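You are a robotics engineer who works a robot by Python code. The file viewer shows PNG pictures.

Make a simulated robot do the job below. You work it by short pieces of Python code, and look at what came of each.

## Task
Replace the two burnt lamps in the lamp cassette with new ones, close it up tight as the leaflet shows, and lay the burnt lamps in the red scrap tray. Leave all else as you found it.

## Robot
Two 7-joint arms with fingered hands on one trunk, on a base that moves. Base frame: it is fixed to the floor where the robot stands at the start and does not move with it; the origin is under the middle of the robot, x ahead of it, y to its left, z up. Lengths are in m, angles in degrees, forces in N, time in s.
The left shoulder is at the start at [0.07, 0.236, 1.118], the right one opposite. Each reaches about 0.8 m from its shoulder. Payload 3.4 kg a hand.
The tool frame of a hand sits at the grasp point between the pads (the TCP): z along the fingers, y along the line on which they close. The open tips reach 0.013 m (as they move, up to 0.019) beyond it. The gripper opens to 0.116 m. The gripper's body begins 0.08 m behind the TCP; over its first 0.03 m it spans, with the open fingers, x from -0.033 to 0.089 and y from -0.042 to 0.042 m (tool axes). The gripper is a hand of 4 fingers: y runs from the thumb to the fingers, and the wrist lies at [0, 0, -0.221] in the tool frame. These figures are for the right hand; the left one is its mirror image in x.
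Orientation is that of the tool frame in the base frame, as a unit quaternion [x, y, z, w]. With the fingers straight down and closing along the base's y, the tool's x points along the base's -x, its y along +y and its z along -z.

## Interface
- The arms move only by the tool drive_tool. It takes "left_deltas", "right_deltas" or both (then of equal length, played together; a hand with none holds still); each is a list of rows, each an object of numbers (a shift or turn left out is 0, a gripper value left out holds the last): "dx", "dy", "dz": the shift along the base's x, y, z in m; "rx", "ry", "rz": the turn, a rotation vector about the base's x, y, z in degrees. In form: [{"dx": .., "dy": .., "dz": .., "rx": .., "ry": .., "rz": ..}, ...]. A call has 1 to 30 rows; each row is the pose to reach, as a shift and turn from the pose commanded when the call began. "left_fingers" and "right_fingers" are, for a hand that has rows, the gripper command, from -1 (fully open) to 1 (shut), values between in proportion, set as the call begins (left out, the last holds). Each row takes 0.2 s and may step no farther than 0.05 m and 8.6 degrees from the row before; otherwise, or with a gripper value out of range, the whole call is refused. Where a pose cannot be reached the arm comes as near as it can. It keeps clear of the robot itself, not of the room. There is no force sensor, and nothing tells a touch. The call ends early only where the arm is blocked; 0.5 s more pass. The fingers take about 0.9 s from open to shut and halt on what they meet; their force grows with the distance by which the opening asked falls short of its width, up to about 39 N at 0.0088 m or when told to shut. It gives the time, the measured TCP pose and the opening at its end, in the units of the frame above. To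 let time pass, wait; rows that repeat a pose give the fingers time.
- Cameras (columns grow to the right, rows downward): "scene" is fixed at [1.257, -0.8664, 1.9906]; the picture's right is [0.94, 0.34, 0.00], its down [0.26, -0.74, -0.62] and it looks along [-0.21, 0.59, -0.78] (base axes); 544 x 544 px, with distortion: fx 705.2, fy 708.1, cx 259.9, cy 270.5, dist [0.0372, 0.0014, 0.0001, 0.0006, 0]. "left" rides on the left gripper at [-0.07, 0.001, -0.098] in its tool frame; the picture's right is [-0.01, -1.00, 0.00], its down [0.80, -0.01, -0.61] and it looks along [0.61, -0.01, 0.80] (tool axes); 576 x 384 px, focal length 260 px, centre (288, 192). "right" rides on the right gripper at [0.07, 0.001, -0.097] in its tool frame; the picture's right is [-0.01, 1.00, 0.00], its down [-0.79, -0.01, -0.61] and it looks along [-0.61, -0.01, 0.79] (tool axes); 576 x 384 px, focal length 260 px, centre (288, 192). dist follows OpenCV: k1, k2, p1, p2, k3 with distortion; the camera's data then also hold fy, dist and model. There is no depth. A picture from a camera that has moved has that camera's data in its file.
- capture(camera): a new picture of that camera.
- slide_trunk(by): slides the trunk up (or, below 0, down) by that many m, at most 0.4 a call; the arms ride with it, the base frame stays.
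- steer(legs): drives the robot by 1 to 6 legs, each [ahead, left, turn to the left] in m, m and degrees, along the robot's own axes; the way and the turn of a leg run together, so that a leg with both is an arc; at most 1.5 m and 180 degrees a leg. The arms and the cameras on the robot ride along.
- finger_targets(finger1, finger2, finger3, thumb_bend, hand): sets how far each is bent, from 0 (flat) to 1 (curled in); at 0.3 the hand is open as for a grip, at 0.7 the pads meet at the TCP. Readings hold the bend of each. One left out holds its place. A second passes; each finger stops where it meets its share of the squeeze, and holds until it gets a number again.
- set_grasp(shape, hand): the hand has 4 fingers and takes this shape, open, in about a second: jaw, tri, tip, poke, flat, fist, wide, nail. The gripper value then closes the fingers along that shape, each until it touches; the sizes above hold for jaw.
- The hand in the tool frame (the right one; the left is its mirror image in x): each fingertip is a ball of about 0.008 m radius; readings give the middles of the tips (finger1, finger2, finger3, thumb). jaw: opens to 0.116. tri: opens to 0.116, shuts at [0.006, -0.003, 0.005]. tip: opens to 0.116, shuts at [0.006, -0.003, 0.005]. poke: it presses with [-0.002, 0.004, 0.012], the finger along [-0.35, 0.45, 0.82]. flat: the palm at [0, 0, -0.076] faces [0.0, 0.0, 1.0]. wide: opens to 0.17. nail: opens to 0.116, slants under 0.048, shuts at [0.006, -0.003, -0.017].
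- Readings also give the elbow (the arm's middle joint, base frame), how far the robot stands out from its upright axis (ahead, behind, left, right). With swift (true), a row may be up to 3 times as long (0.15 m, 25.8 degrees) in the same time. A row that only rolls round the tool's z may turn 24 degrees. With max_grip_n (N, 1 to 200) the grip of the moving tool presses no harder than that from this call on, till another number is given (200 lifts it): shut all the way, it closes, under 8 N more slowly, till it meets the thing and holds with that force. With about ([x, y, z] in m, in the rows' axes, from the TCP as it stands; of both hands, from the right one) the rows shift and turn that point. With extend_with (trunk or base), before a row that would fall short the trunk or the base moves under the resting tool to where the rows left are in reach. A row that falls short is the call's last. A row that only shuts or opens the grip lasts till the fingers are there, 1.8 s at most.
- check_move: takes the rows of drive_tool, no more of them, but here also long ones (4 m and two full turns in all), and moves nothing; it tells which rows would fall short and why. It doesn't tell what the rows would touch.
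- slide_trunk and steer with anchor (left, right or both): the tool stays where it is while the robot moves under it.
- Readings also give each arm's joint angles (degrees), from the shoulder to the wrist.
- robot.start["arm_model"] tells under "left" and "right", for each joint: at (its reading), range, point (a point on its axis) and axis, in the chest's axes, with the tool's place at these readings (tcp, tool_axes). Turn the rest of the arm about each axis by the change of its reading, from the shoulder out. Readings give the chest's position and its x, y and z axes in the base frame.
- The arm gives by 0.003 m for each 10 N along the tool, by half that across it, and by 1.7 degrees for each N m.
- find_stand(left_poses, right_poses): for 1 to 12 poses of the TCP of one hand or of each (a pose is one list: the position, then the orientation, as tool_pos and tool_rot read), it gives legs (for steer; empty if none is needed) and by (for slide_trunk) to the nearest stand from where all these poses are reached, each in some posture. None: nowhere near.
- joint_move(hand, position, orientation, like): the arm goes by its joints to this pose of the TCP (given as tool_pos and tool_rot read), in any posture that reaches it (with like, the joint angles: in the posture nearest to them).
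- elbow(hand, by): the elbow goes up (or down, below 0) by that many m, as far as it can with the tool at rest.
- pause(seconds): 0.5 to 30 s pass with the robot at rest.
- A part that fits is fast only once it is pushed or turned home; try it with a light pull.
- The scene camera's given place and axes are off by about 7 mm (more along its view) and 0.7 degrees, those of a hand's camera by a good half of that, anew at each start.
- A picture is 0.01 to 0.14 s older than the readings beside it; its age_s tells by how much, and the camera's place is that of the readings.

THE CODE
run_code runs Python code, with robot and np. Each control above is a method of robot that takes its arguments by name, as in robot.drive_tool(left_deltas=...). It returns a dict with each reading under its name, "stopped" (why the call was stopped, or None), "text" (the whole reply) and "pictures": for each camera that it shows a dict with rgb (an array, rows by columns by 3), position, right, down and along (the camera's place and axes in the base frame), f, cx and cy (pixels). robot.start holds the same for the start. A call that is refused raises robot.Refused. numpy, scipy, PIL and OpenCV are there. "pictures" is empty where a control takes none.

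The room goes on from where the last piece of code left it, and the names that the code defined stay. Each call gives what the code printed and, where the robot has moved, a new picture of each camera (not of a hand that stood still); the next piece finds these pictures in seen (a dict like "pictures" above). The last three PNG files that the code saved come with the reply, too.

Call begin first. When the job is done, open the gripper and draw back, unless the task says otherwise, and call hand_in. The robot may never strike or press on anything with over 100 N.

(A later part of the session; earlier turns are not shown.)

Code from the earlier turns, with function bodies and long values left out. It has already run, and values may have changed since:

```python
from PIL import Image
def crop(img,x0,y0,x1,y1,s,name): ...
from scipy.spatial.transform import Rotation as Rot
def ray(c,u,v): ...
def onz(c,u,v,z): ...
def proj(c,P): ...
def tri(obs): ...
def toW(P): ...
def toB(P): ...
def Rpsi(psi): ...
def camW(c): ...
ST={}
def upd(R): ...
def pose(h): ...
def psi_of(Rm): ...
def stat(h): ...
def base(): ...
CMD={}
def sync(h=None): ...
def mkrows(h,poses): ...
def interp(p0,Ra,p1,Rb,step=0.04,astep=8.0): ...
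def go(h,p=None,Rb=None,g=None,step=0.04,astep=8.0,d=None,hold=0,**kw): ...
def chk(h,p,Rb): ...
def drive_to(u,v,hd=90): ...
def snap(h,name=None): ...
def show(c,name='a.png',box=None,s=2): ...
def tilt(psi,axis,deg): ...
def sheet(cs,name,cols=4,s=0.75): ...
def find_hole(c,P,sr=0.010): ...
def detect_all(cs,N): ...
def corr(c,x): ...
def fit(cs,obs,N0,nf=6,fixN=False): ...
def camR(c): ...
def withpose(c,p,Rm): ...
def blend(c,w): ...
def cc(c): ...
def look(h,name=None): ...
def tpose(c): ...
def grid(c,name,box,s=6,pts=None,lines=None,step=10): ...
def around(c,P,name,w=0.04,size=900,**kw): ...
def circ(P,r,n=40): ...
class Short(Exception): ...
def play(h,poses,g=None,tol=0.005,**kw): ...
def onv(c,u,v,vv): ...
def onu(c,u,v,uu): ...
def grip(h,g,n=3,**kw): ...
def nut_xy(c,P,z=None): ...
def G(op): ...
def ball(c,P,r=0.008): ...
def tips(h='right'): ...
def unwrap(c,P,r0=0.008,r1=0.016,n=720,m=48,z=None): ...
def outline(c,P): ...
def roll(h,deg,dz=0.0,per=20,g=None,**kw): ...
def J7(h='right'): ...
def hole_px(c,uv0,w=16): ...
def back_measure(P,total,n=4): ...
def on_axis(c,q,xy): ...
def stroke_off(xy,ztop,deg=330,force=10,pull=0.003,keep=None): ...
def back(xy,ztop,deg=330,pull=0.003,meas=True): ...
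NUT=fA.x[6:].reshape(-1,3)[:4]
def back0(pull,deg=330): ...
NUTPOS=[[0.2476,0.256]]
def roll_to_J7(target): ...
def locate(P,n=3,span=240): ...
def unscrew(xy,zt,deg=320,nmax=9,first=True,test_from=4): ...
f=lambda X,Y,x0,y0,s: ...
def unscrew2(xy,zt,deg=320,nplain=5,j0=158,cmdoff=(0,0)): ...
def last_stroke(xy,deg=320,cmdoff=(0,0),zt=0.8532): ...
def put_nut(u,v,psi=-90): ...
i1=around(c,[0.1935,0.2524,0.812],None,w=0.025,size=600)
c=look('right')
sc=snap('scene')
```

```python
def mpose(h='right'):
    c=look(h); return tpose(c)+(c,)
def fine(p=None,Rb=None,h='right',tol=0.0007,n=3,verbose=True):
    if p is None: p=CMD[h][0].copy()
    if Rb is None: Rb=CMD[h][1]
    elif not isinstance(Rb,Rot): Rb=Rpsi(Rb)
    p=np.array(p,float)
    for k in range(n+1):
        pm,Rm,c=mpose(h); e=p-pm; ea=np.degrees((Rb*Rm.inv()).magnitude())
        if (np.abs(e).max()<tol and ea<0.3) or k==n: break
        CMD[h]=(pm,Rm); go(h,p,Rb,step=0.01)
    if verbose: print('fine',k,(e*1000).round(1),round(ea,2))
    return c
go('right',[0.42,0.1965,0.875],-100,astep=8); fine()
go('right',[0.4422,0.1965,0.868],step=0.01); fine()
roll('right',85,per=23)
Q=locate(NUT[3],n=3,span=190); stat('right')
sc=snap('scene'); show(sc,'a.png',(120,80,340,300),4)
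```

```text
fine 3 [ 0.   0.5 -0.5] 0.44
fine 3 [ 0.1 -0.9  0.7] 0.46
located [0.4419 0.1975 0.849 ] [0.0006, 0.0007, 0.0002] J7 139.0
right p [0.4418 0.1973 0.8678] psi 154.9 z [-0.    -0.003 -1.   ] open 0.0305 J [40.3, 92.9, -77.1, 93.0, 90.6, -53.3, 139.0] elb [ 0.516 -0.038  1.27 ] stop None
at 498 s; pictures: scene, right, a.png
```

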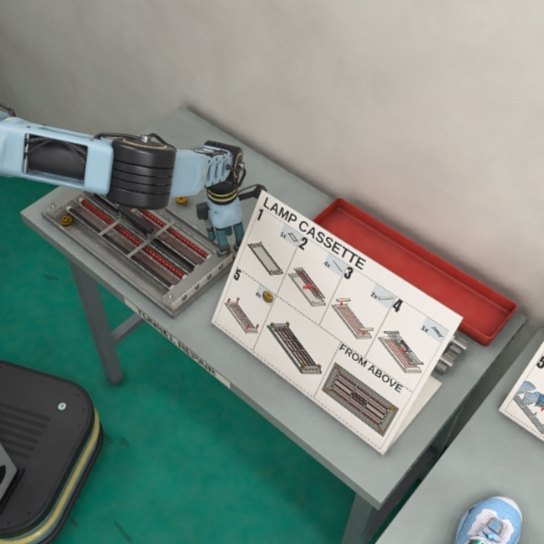

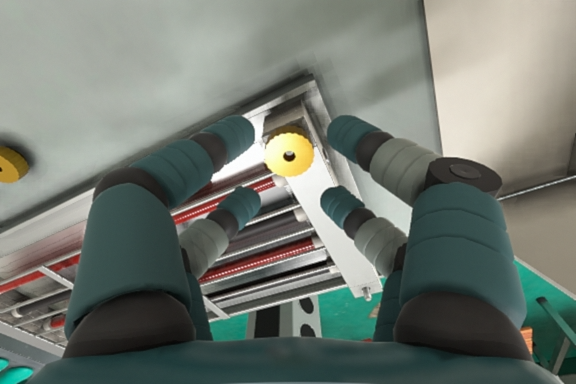

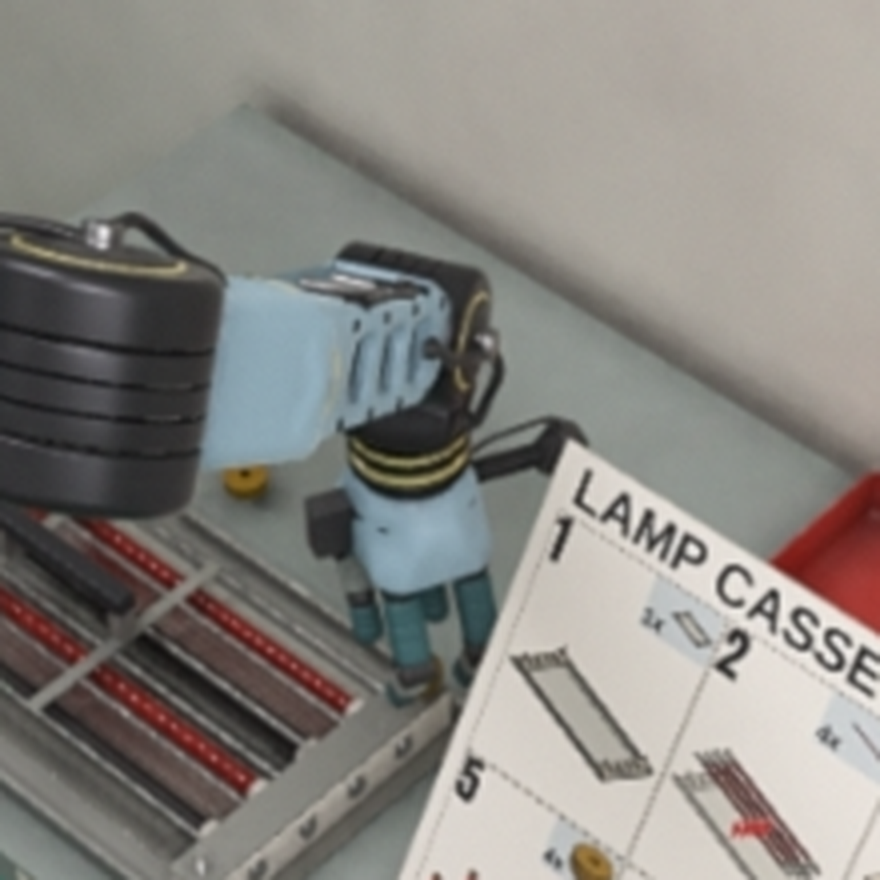

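```python
xy=np.array([0.4421,0.1970]); r_=unscrew2(xy,0.8492,deg=190,nplain=9,j0=J7(),cmdoff=(0.0,0.0)); print(r_); stat('right')
if r_=='ready':
    Q=locate(np.array([*xy,0.853]),n=3,span=-190); roll('right',-190,per=23)
```

```text
0 [290.3681 176.1116] [0.4419 0.1971 0.8501] [0.4418 0.1974 0.8502] -51.8
1 [290.5997 175.7081] [0.4415 0.1972 0.8514] [0.4416 0.1979 0.8512] -51.5
2 [290.5921 175.4345] [0.4416 0.1971 0.8518] [0.4418 0.1982 0.8513] -51.3
3 [290.5952 174.9003] [0.4413 0.1972 0.851 ] [0.4413 0.1973 0.8524] -51.5
4 [290.7592 175.4279] [0.4412 0.1972 0.851 ] [0.4412 0.1972 0.8521] -51.3
5 [291.799  175.5435] [0.4422 0.197  0.8517] [0.4425 0.1964 0.8534] -51.5
6 [291.5718 176.3048] [0.4419 0.197  0.8526] [0.4421 0.1962 0.8541] -51.6
7 [292.3718 176.8288] [0.4412 0.1972 0.8537] [0.4419 0.1969 0.8538] -51.3
8 [292.2129 177.1166] [0.4413 0.1972 0.8551] [0.442  0.1975 0.8542] -51.2
ready
right p [0.4431 0.1967 0.8534] psi 154.6 z [-0.    -0.006 -1.   ] open 0.0303 J [4.0, 91.2, -43.1, 90.5, 91.3, -51.0, 138.5] elb [ 0.512 -0.033  1.27 ] stop None
located [0.4423 0.1973 0.8529] [0.0002, 0.0001, 0.0002] J7 -51.6
at 592 s; pictures: scene, right
```

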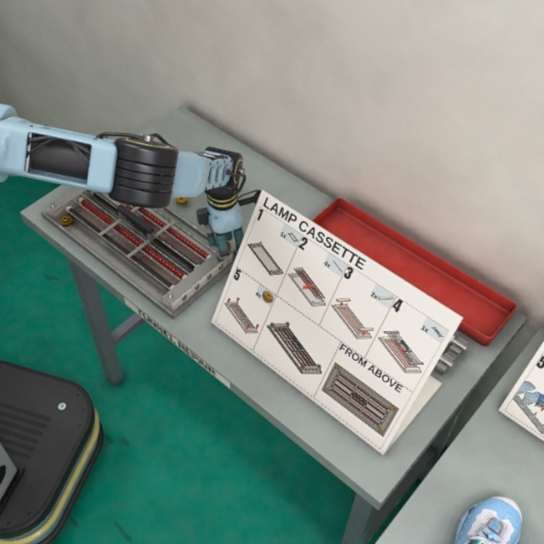

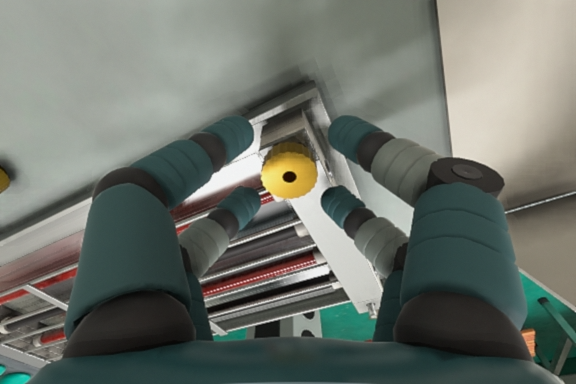

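```python
q=last_stroke(xy,deg=190,zt=0.8525)
if q is not None and abs(q[1]-176.5)<4:
    go('right',d=[-0.05,0,0.01],step=0.02); stat('right')
    c=put_nut(0.14,0.257); stat('right'); show(c)
```

```text
after lift [291.4847 177.7426] [0.4418 0.198  0.8611]
after lift [291.4192 177.8872] [0.4423 0.1979 0.8691]
right p [0.3923 0.1959 0.878 ] psi -15.2 z [-0.001  0.001 -1.   ] open 0.0 J [5.6, 91.5, -39.4, 99.7, 85.4, -56.2, -40.6] elb [ 0.512 -0.024  1.269] stop None
in hand [292.306  176.9822] 0.0006257965451055725
Traceback (most recent call last):
  File "code44", line 5, in <module>
    c=put_nut(0.14,0.257); stat('right'); show(c)
  File "code36", line 33, in put_nut
    grip('right',G(0.02),n=3); go('right',d=[0,0,0.04],step=0.01); c=look('right'); q=hole_px(c,proj(c,[u,v,0.8163])[0]); P=onz(c,*q,0.8163); print('put',P); NUTPOS.append(P[:2].tolist()); return c
                                                                                                                            ~~~^^^^^^^^^^^^^
TypeError: Value after * must be an iterable, not NoneType
at 614 s; pictures: scene, right
```

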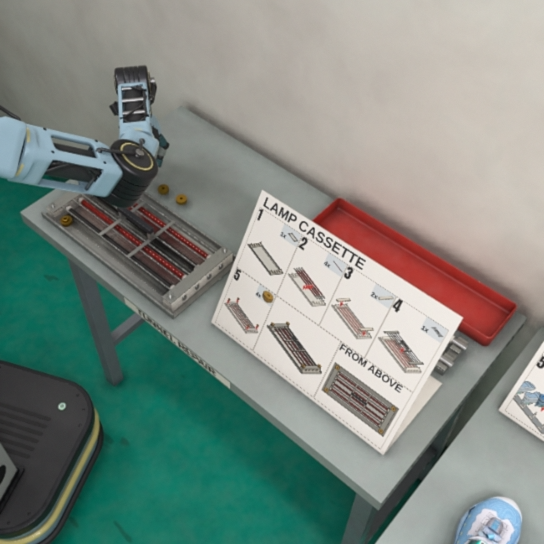

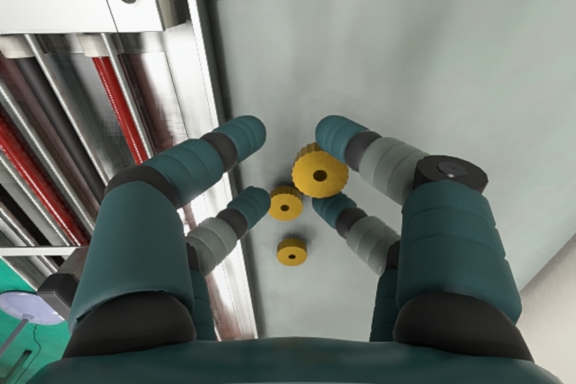

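```python
go('right',[0.14,0.250,0.828],step=0.008)
c=look('right'); q=hole_px(c,np.array([320,175.5])); print(q,tpose(c)[0],ST['right_bend'])
go('right',[0.14,0.250,0.8163],step=0.003)
c=look('right'); q=hole_px(c,np.array([320,175.5])); print(q,tpose(c)[0])
R=upd(robot.finger_targets(finger1=0.52,hand='right')); print(tips(),ST['right_bend'])
c=look('right'); show(c,'a.png',(200,80,420,260),4)
```

```text
[319.0839 175.1254] [0.1403 0.2506 0.829 ] [0.63, 0.63, 0.63, 0.63]
[319.5769 175.3776] [0.1402 0.2517 0.8154]
[[18.4, 31.0, 4.9], [-19.4, 18.3, 4.8], [-19.3, -18.1, 4.0], [18.8, -18.0, 3.9]] [0.55, 0.63, 0.63, 0.63]
at 618 s; pictures: scene, right, a.png
```

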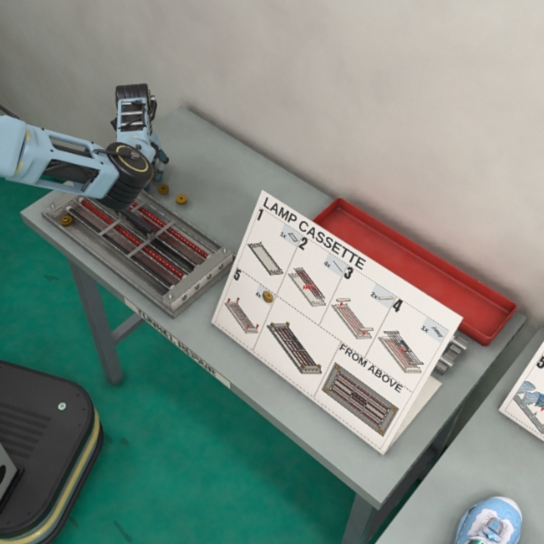

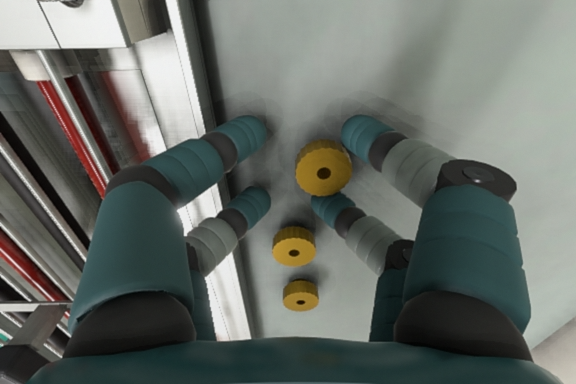

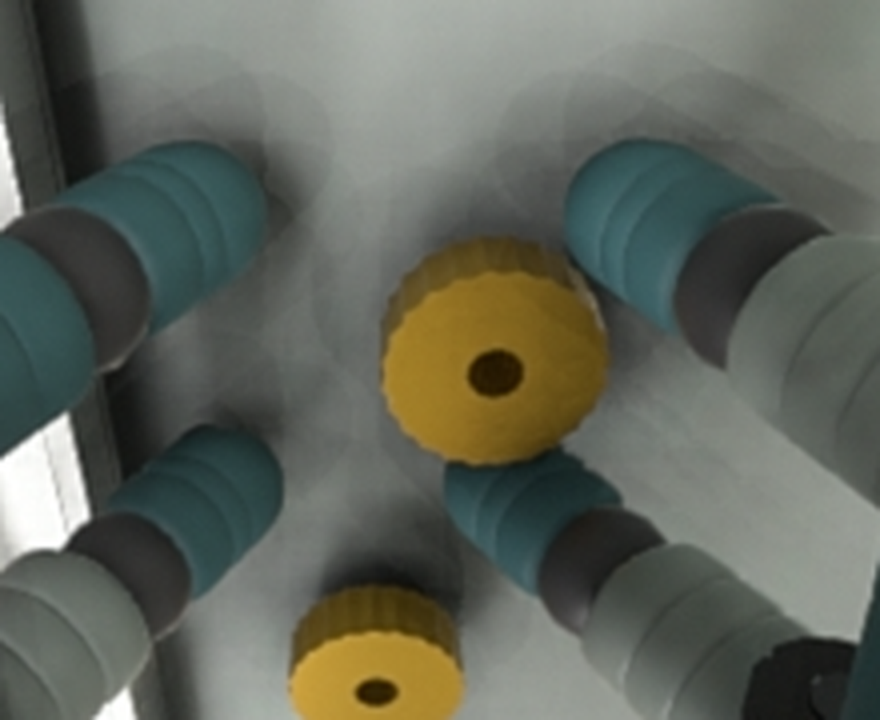

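```python
go('right',d=[0.002,0.001,0.001]); go('right',d=[0,0,0.04],step=0.006)
c=look('right'); q=hole_px(c,proj(c,[0.138,0.265,0.8163])[0]); P=onz(c,*q,0.8163); print(P); NUTPOS.append(P[:2].tolist())
go('right',d=[0,0,0.06],g=G(0.09)); go('right',[0.257,0.117,0.93],-90); stat('right'); cA=fine(n=1); grid(cA,'a.png',(200,40,380,220),6)
go('right',[0.257,0.10,0.92],0); cB=look('right'); grid(cB,'b.png',(180,80,400,220),6)
```

```text
[0.1384 0.2657 0.8163]
right p [0.2567 0.1191 0.9289] psi -90.1 z [-0.002  0.008 -1.   ] open 0.0901 J [11.0, 87.5, -36.7, 128.1, 71.1, -71.5, 66.1] elb [ 0.506 -0.023  1.254] stop None
fine 1 [-1.4  0.9 -0.9] 0.41
at 627 s; pictures: scene, right, a.png, b.png
```

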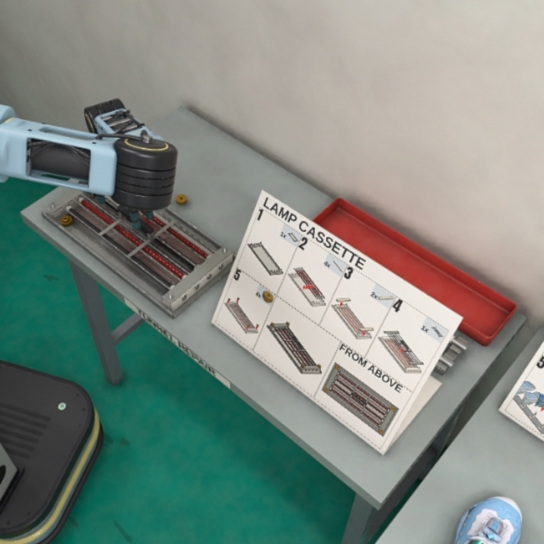

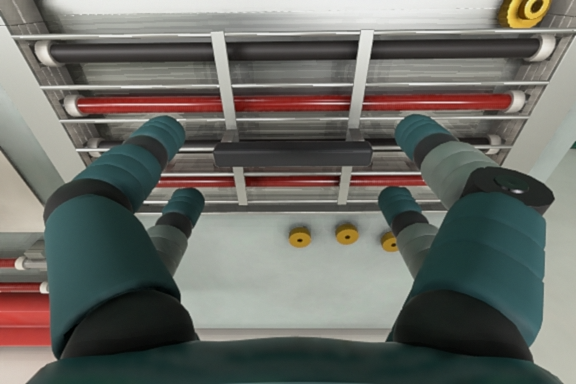

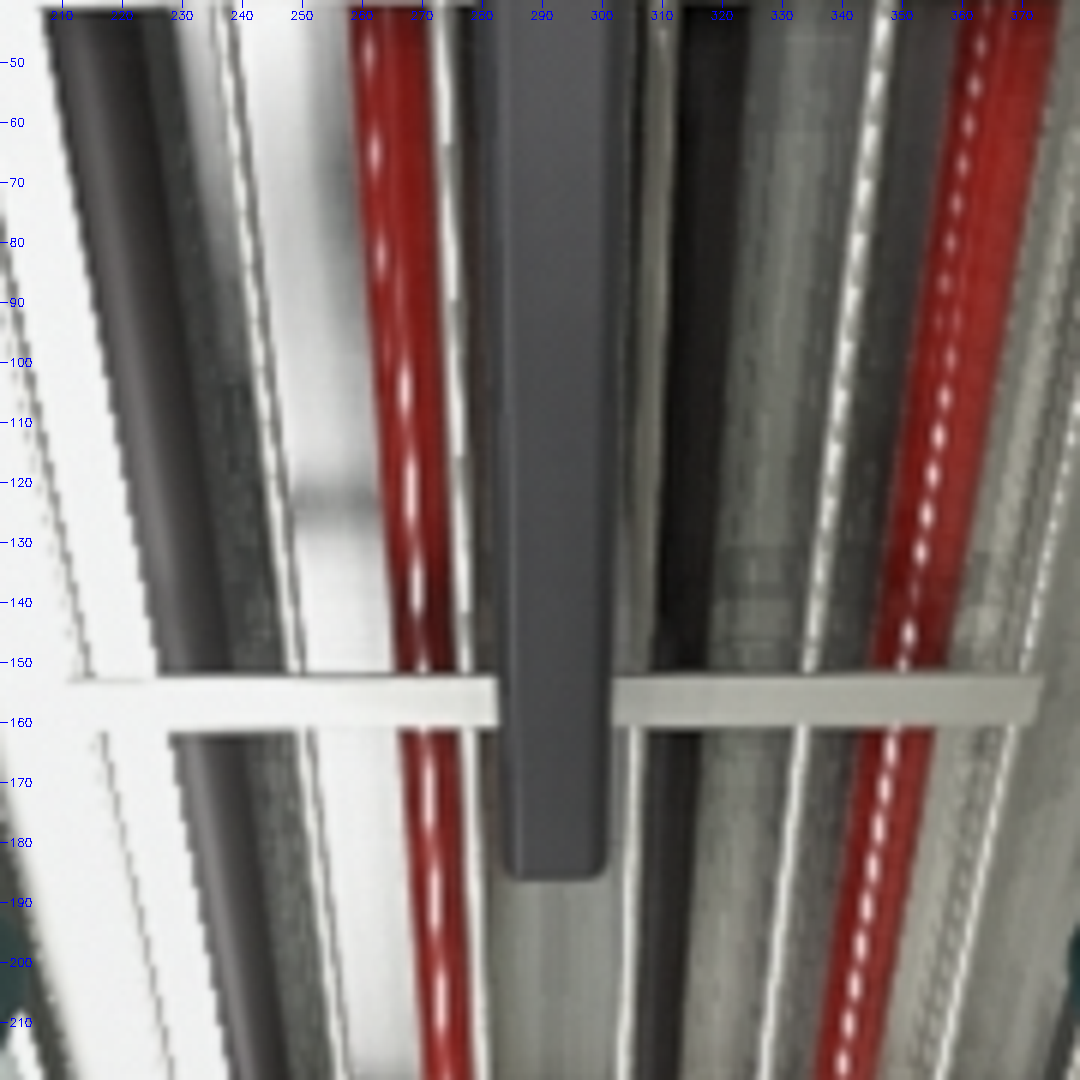

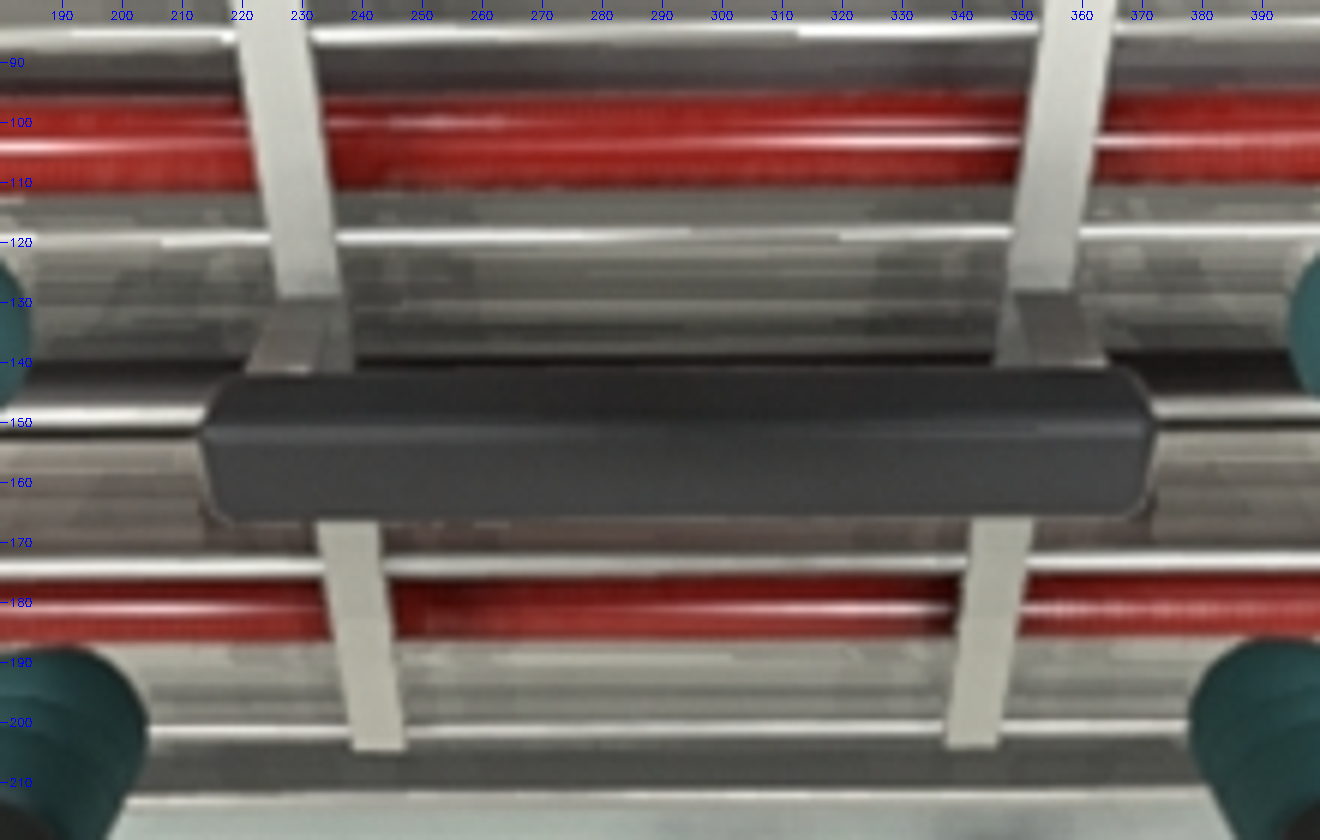

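```python
print(tri([(cB,213,151),(cA,283.3,186.3)]),tri([(cB,215.5,166.5),(cA,301,186.3)]))
for z in (0.868,0.87,0.872): print(z,onz(cB,213,151,z),onz(cB,372.5,150,z),onz(cB,292,166,z),onz(cA,292,186.3,z),onz(cA,281,100,z),onz(cA,304,100,z))
print(onv(cB,292,141.3,0.111))
base(); stat('right')
chk('right',[0.30,0.37,0.84],-90)
```

```text
(array([0.3061, 0.1103, 0.8731]), [0.0003, 0.0003]) (array([0.3077, 0.1233, 0.8708]), [0.0005, 0.0005])
0.868 [0.3076 0.1128 0.868 ] [0.2044 0.1132 0.868 ] [0.2564 0.1248 0.868 ] [0.3102 0.1168 0.868 ] [0.2447 0.1103 0.868 ] [0.2449 0.1243 0.868 ]
0.87 [0.307  0.1117 0.87  ] [0.2051 0.1121 0.87  ] [0.2564 0.1235 0.87  ] [0.3088 0.1168 0.87  ] [0.2441 0.1104 0.87  ] [0.2442 0.1242 0.87  ]
0.872 [0.3063 0.1106 0.872 ] [0.2058 0.111  0.872 ] [0.2564 0.1223 0.872 ] [0.3073 0.1168 0.872 ] [0.2434 0.1105 0.872 ] [0.2436 0.1241 0.872 ]
[0.2563 0.111  0.8589]
base [ 0.0808 -0.324   0.    ] 113.8 chest [ 0.0789 -0.3188  1.278 ] [-0.785, 0.155]
right p [0.2575 0.0975 0.9208] psi -0.1 z [ 0.006 -0.002 -1.   ] open 0.0901 J [9.3, 89.4, -38.8, 131.2, 69.1, -68.9, -20.8] elb [ 0.511 -0.03   1.264] stop None
every row is in reach
right fingertips at the last pose, as now bent (base frame): [[0.82, 0.3, 0.835], [0.855, 0.286, 0.835], [0.815, 0.189, 0.836], [0.78, 0.202, 0.836]]
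at 627 s; pictures: scene
```

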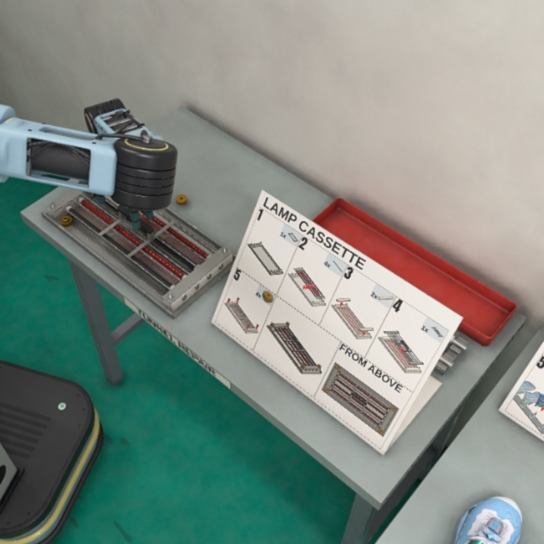

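```python
go('right',[0.257,0.09,1.0],-90)
upd(robot.slide_trunk(by=-0.05)); sync()
drive_to(0.085,-0.29,113.8); stat('right')
go('right',[0.2566,0.117,0.90],-90,g=G(0.035)); c=fine()
go('right',[0.2566,0.117,0.870],step=0.01); c=fine(); stat('right')
grid(c,'a.png',(0,0,576,384),2,step=40,lines=[[[0.206,0.110,0.872],[0.306,0.110,0.872],[0.306,0.124,0.872],[0.206,0.124,0.872]]])
```

```text
base [ 0.0808 -0.324   0.    ] 113.8 chest [ 0.0802 -0.3185  1.2289] [-0.735, 0.205]
None
base [ 0.0832 -0.2846  0.    ] 113.6 chest [ 0.084  -0.2859  1.2297] [-0.736, 0.204]
right p [0.2619 0.1206 0.9513] psi -90.1 z [ 0.001 -0.004 -1.   ] open 0.0901 J [19.8, 101.6, -36.5, 139.4, 85.0, -71.3, 68.4] elb [ 0.518 -0.009  1.274] stop None
fine 3 [-0.   1.   0.8] 0.21
fine 3 [ 0.   0.2 -0.6] 0.34
right p [0.2557 0.1163 0.8695] psi -90.1 z [-0.006  0.001 -1.   ] open 0.034 J [11.4, 90.2, -42.5, 133.9, 67.5, -67.6, 72.0] elb [0.515 0.008 1.213] stop None
at 639 s; pictures: scene, right, left, a.png
```

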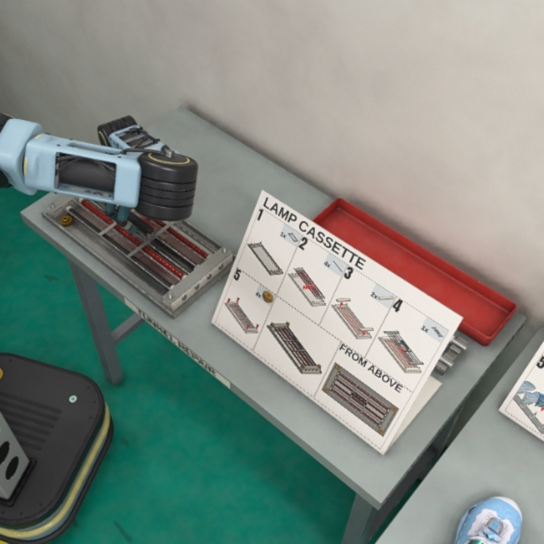

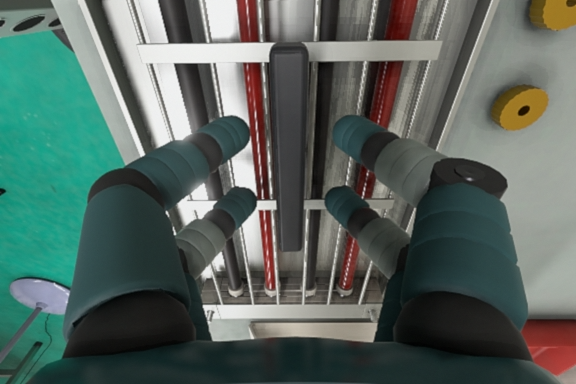

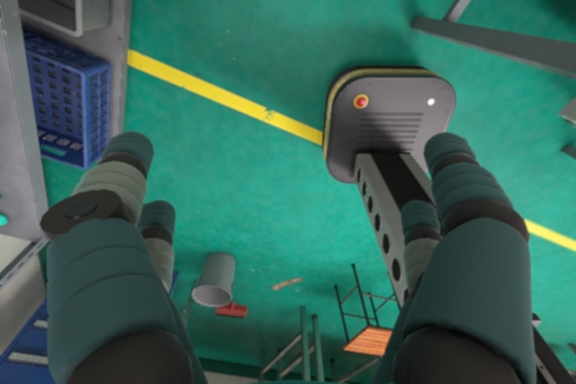

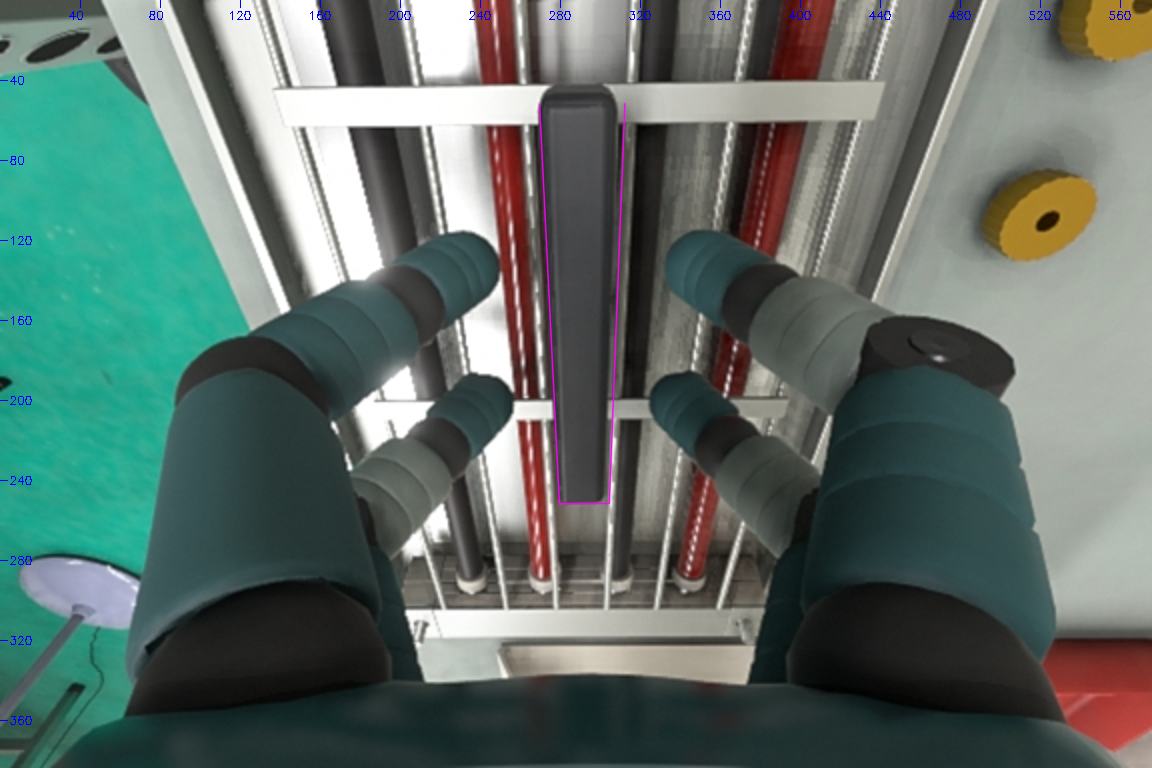

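```python
go('right',d=[0,-0.0005,0])
grip('right',1.0,n=4,max_grip_n=30); print(tips(),ST['right_opening'])
c=look('right','guard_ref'); print(tpose(c)[0],psi_of(tpose(c)[1]))
go('right',d=[0,0,0.006],step=0.002); c1=look('right','guard_up6')
go('right',d=[0,0,0.016],step=0.002); c2=look('right','guard_up22'); stat('right')
sheet([grid(k,None,(190,260,400,345),7) for k in (c,c1,c2)],'a.png',1,0.9)
```

```text
[[18.3, 12.7, 3.8], [-18.9, 11.9, 4.7], [-18.8, -10.9, 4.0], [19.8, -11.2, 3.9]] 0.0104
[0.2564 0.1176 0.8698] -90.00310939132356
right p [0.2558 0.1169 0.8922] psi -90.1 z [-0.006  0.001 -1.   ] open 0.0104 J [13.2, 93.2, -40.7, 136.4, 71.4, -68.6, 72.2] elb [0.517 0.004 1.232] stop None
at 645 s; pictures: scene, right, a.png
```

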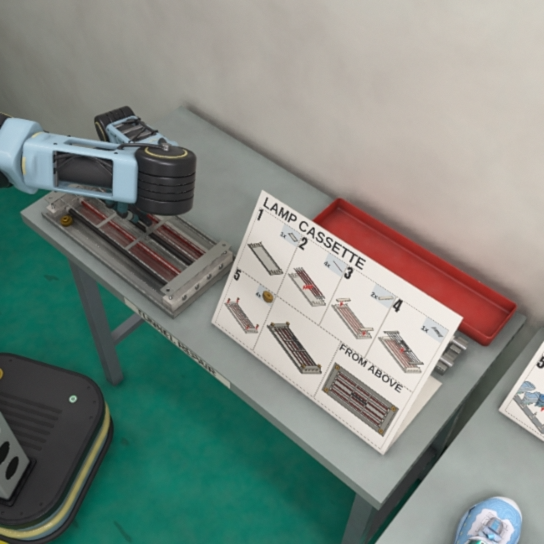

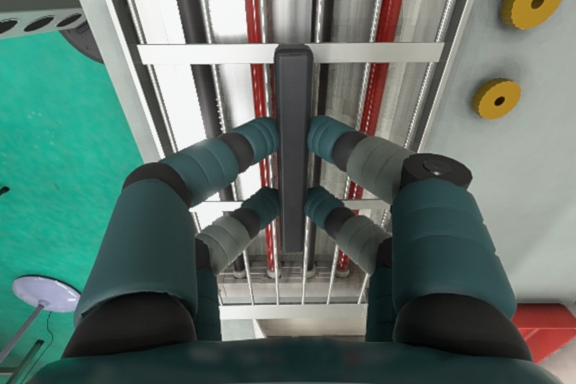

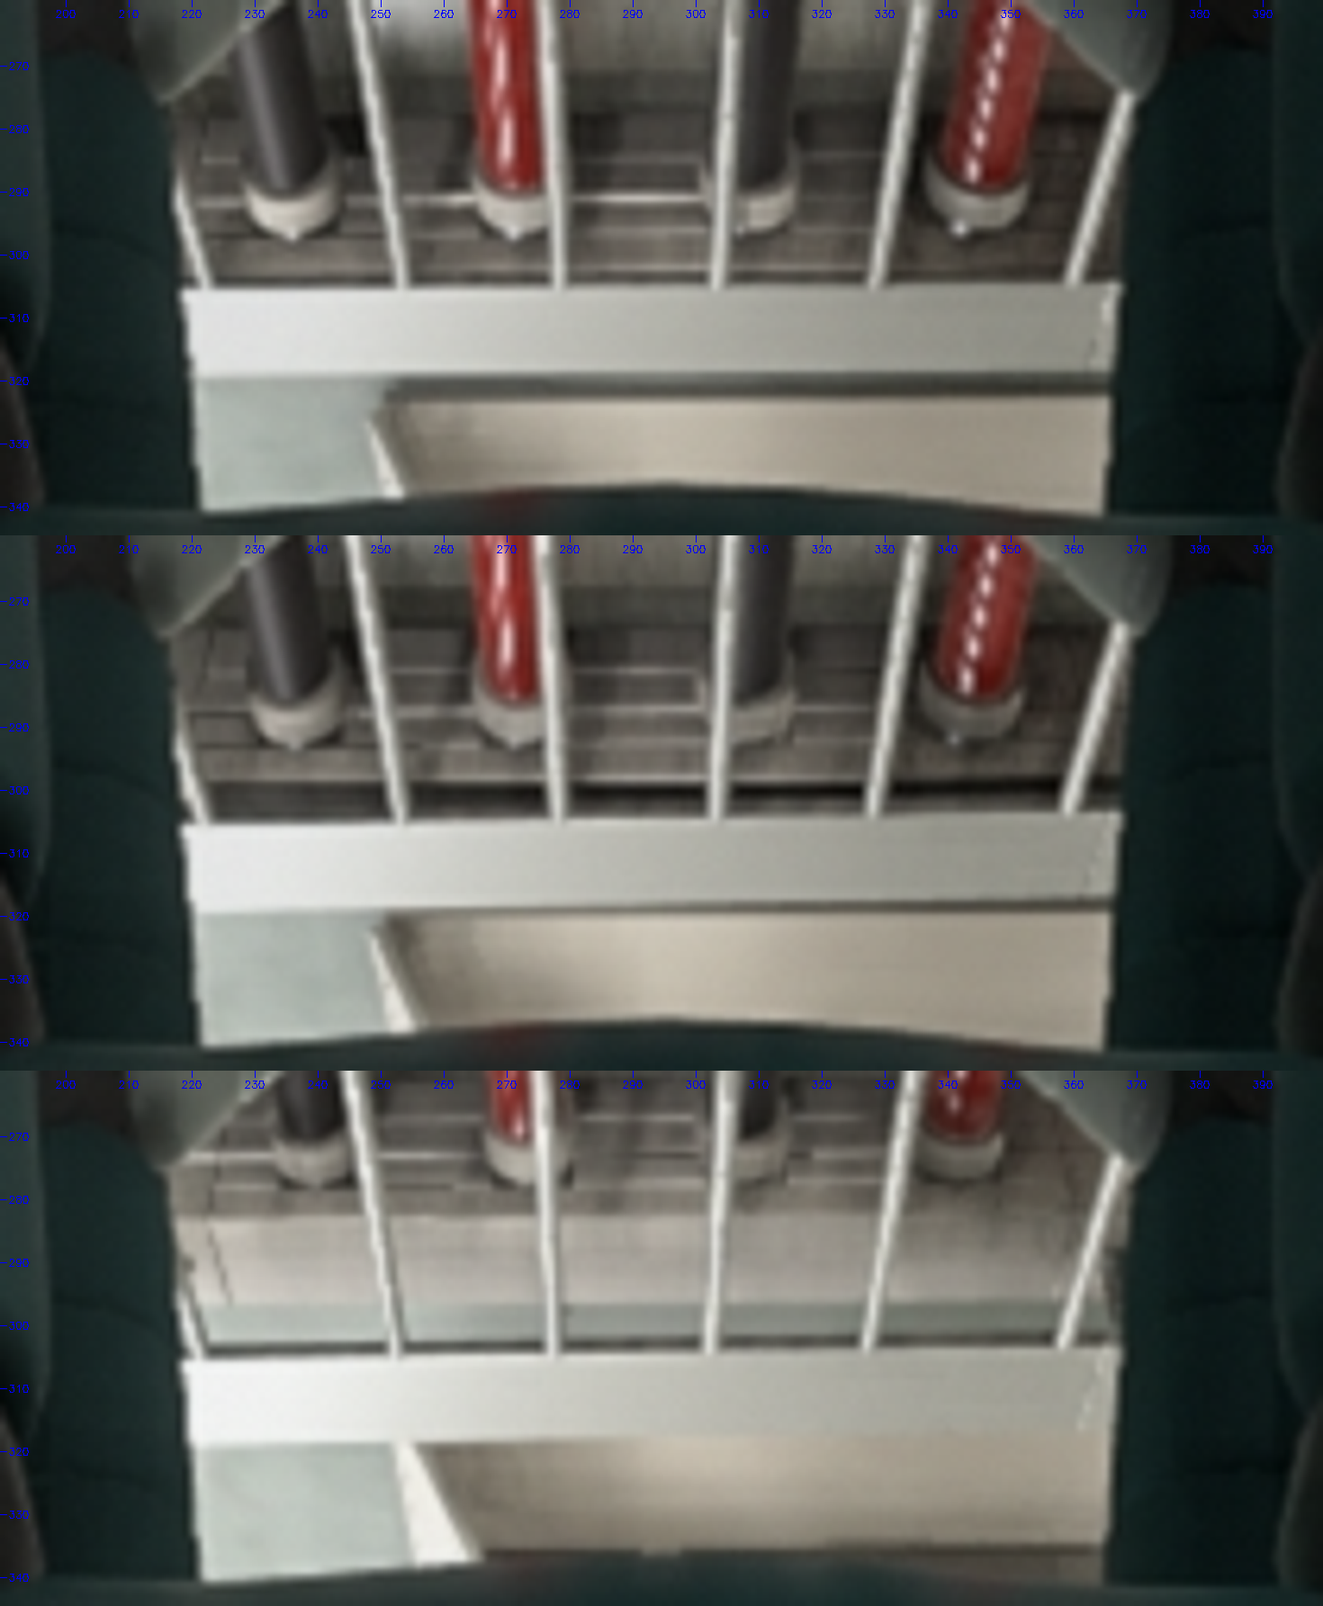

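```python
go('right',d=[0,0,0.012],step=0.006)
go('right',[0.283,0.370,0.905],step=0.02); stat('right')
go('right',[0.283,0.370,0.855],step=0.012); stat('right')
c=look('right'); show(c)
```

```text
right p [0.2801 0.3693 0.9035] psi -90.1 z [-0.002 -0.002 -1.   ] open 0.0104 J [46.2, 52.9, -38.9, 70.3, 62.3, -93.4, 28.9] elb [0.403 0.087 1.122] stop None
right p [0.2833 0.3715 0.8524] psi -90.1 z [-0.002 -0.    -1.   ] open 0.0103 J [43.3, 49.7, -40.1, 64.2, 60.2, -86.8, 26.2] elb [0.396 0.085 1.104] stop None
at 651 s; pictures: scene, right, a.png
```

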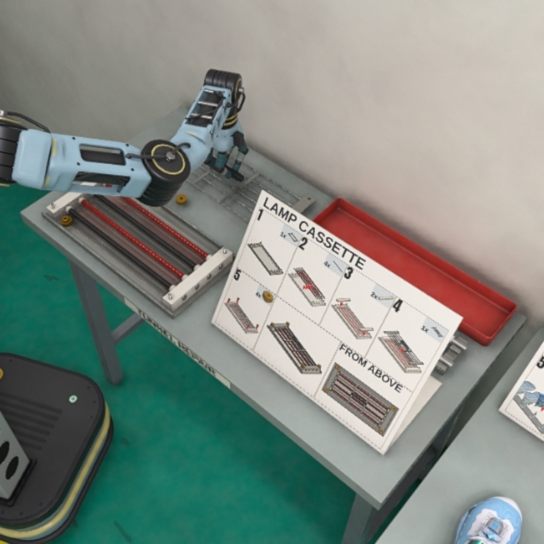

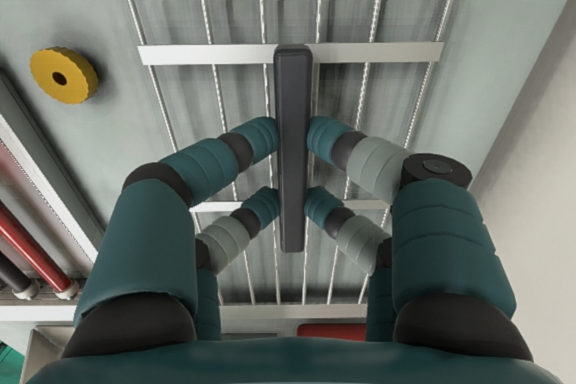

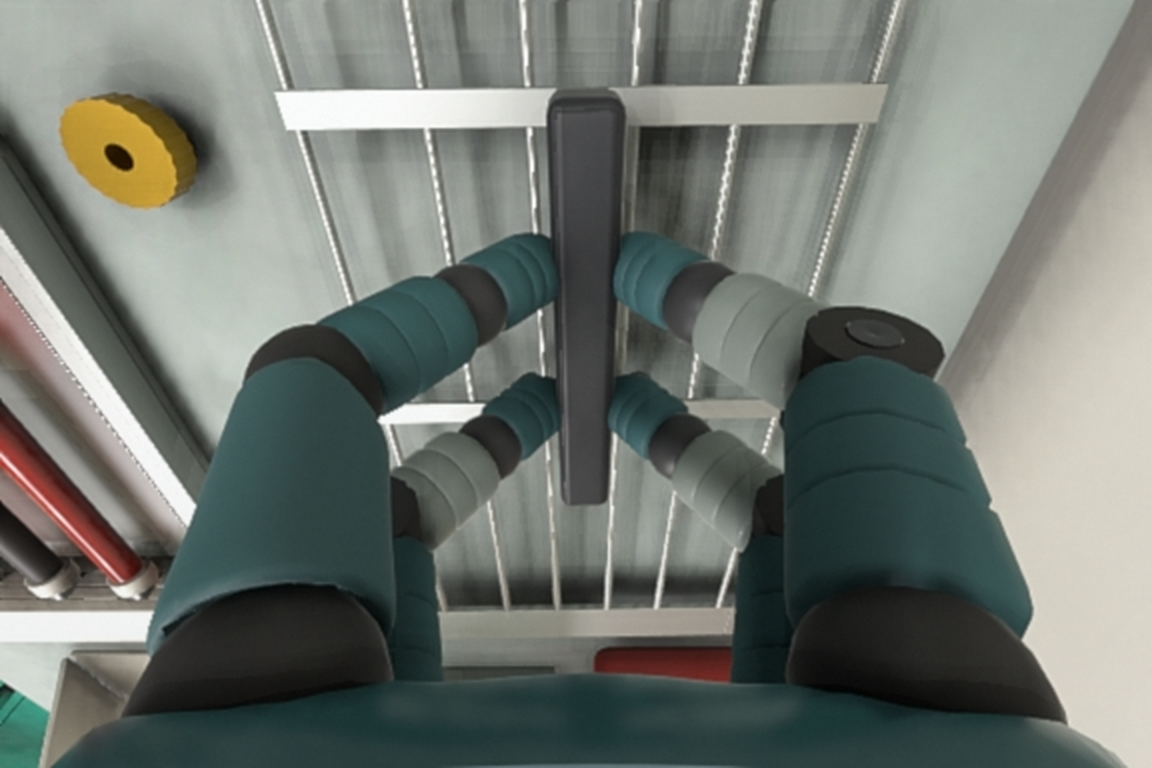

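```python
print('back edge',onz(c,560,10,0.8),onz(c,475,170,0.8), tpose(c)[0])
go('right',d=[0,0,-0.0135],step=0.003); c=look('right'); print(tpose(c)[0])
grip('right',G(0.035),n=3); c=look('right','guard_down'); print(tpose(c)[0],psi_of(tpose(c)[1]))
go('right',d=[0,0,0.09],step=0.015); grip('right',G(0.09))
go('right',[0.20,0.25,0.98],-20); go('right',[0.10,0.117,0.92],0); stat('right'); c=look('right','bl1'); show(c,'a.png',s=2.5)
```

```text
back edge [0.2248 0.4989 0.8   ] [0.3142 0.4969 0.8   ] [0.2824 0.3711 0.8527]
[0.2824 0.3704 0.8406]
[0.2812 0.3695 0.8421] -90.09032930623144
right p [0.0981 0.1189 0.9203] psi 0.1 z [ 0.003 -0.002 -1.   ] open 0.0902 J [38.7, 49.6, -53.2, 126.4, 61.4, -102.7, -3.4] elb [0.397 0.075 1.09 ] stop None
at 662 s; pictures: scene, right, a.png
```

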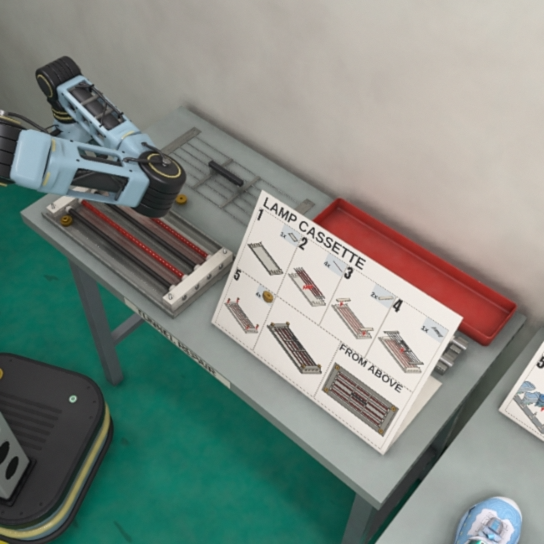

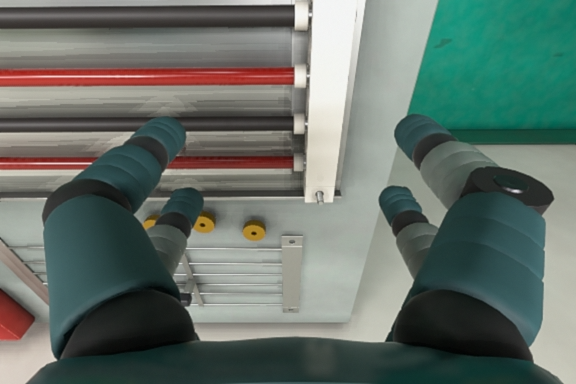

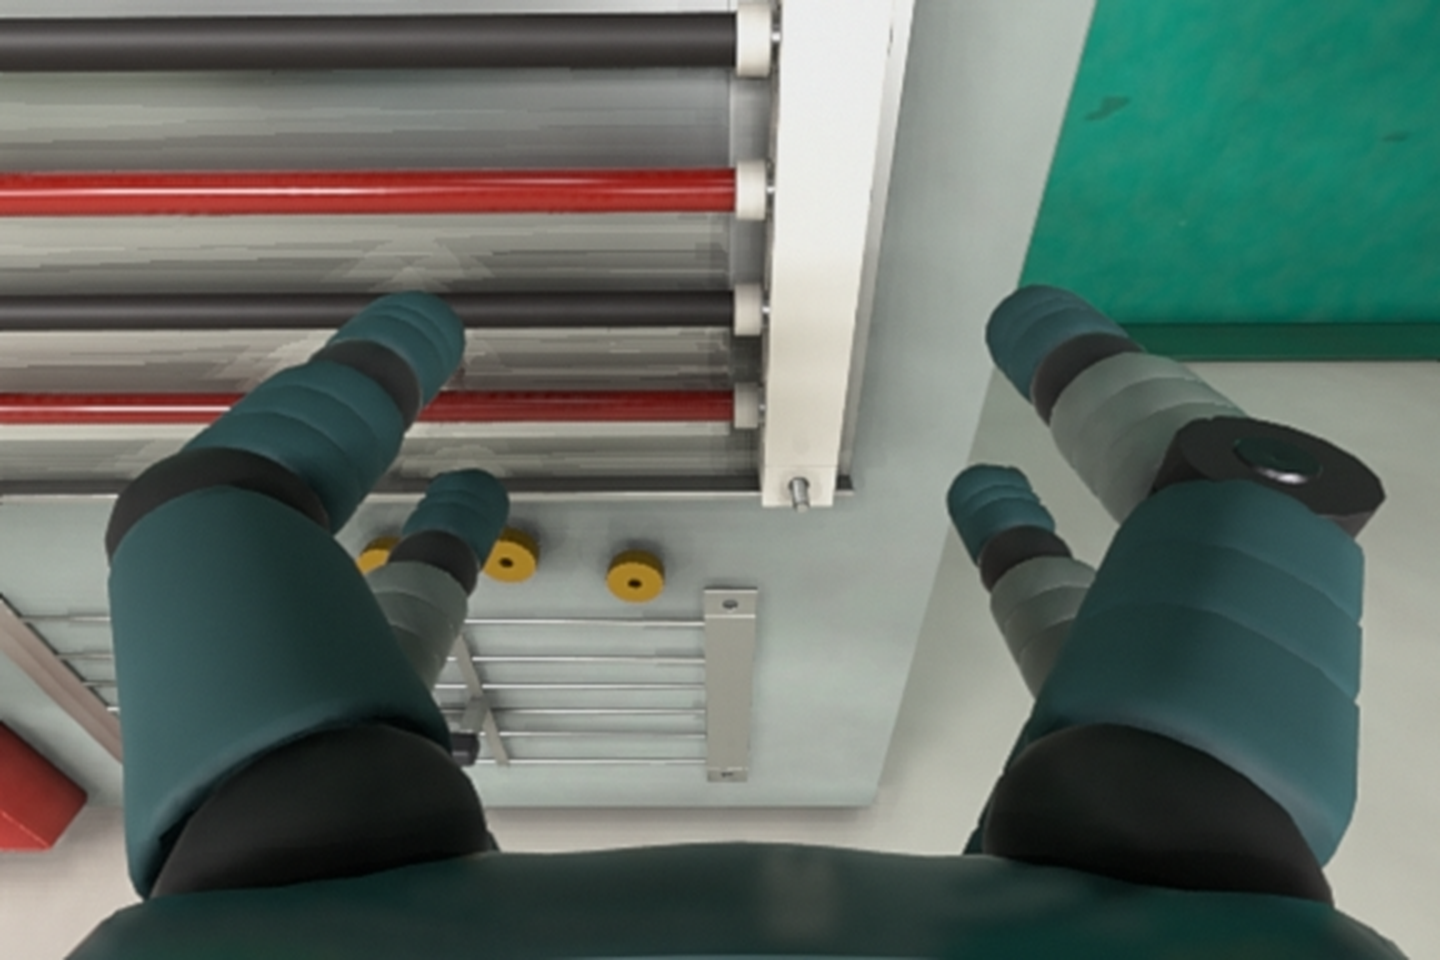

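```python
go('right',[0.085,0.075,0.90],0); cA=look('right','bl2'); grid(cA,'a.png',(220,0,400,240),5)
go('right',[0.075,0.117,0.90],90); cB=look('right','bl3'); grid(cB,'b.png',(140,40,440,200),5); stat('right')
```

```text
right p [0.0754 0.1191 0.8992] psi 90.0 z [ 0.009 -0.004 -1.   ] open 0.0902 J [49.4, 47.9, -67.7, 121.4, 62.9, -95.6, -89.5] elb [0.376 0.092 1.106] stop None
at 665 s; pictures: scene, right, a.png, b.png
```

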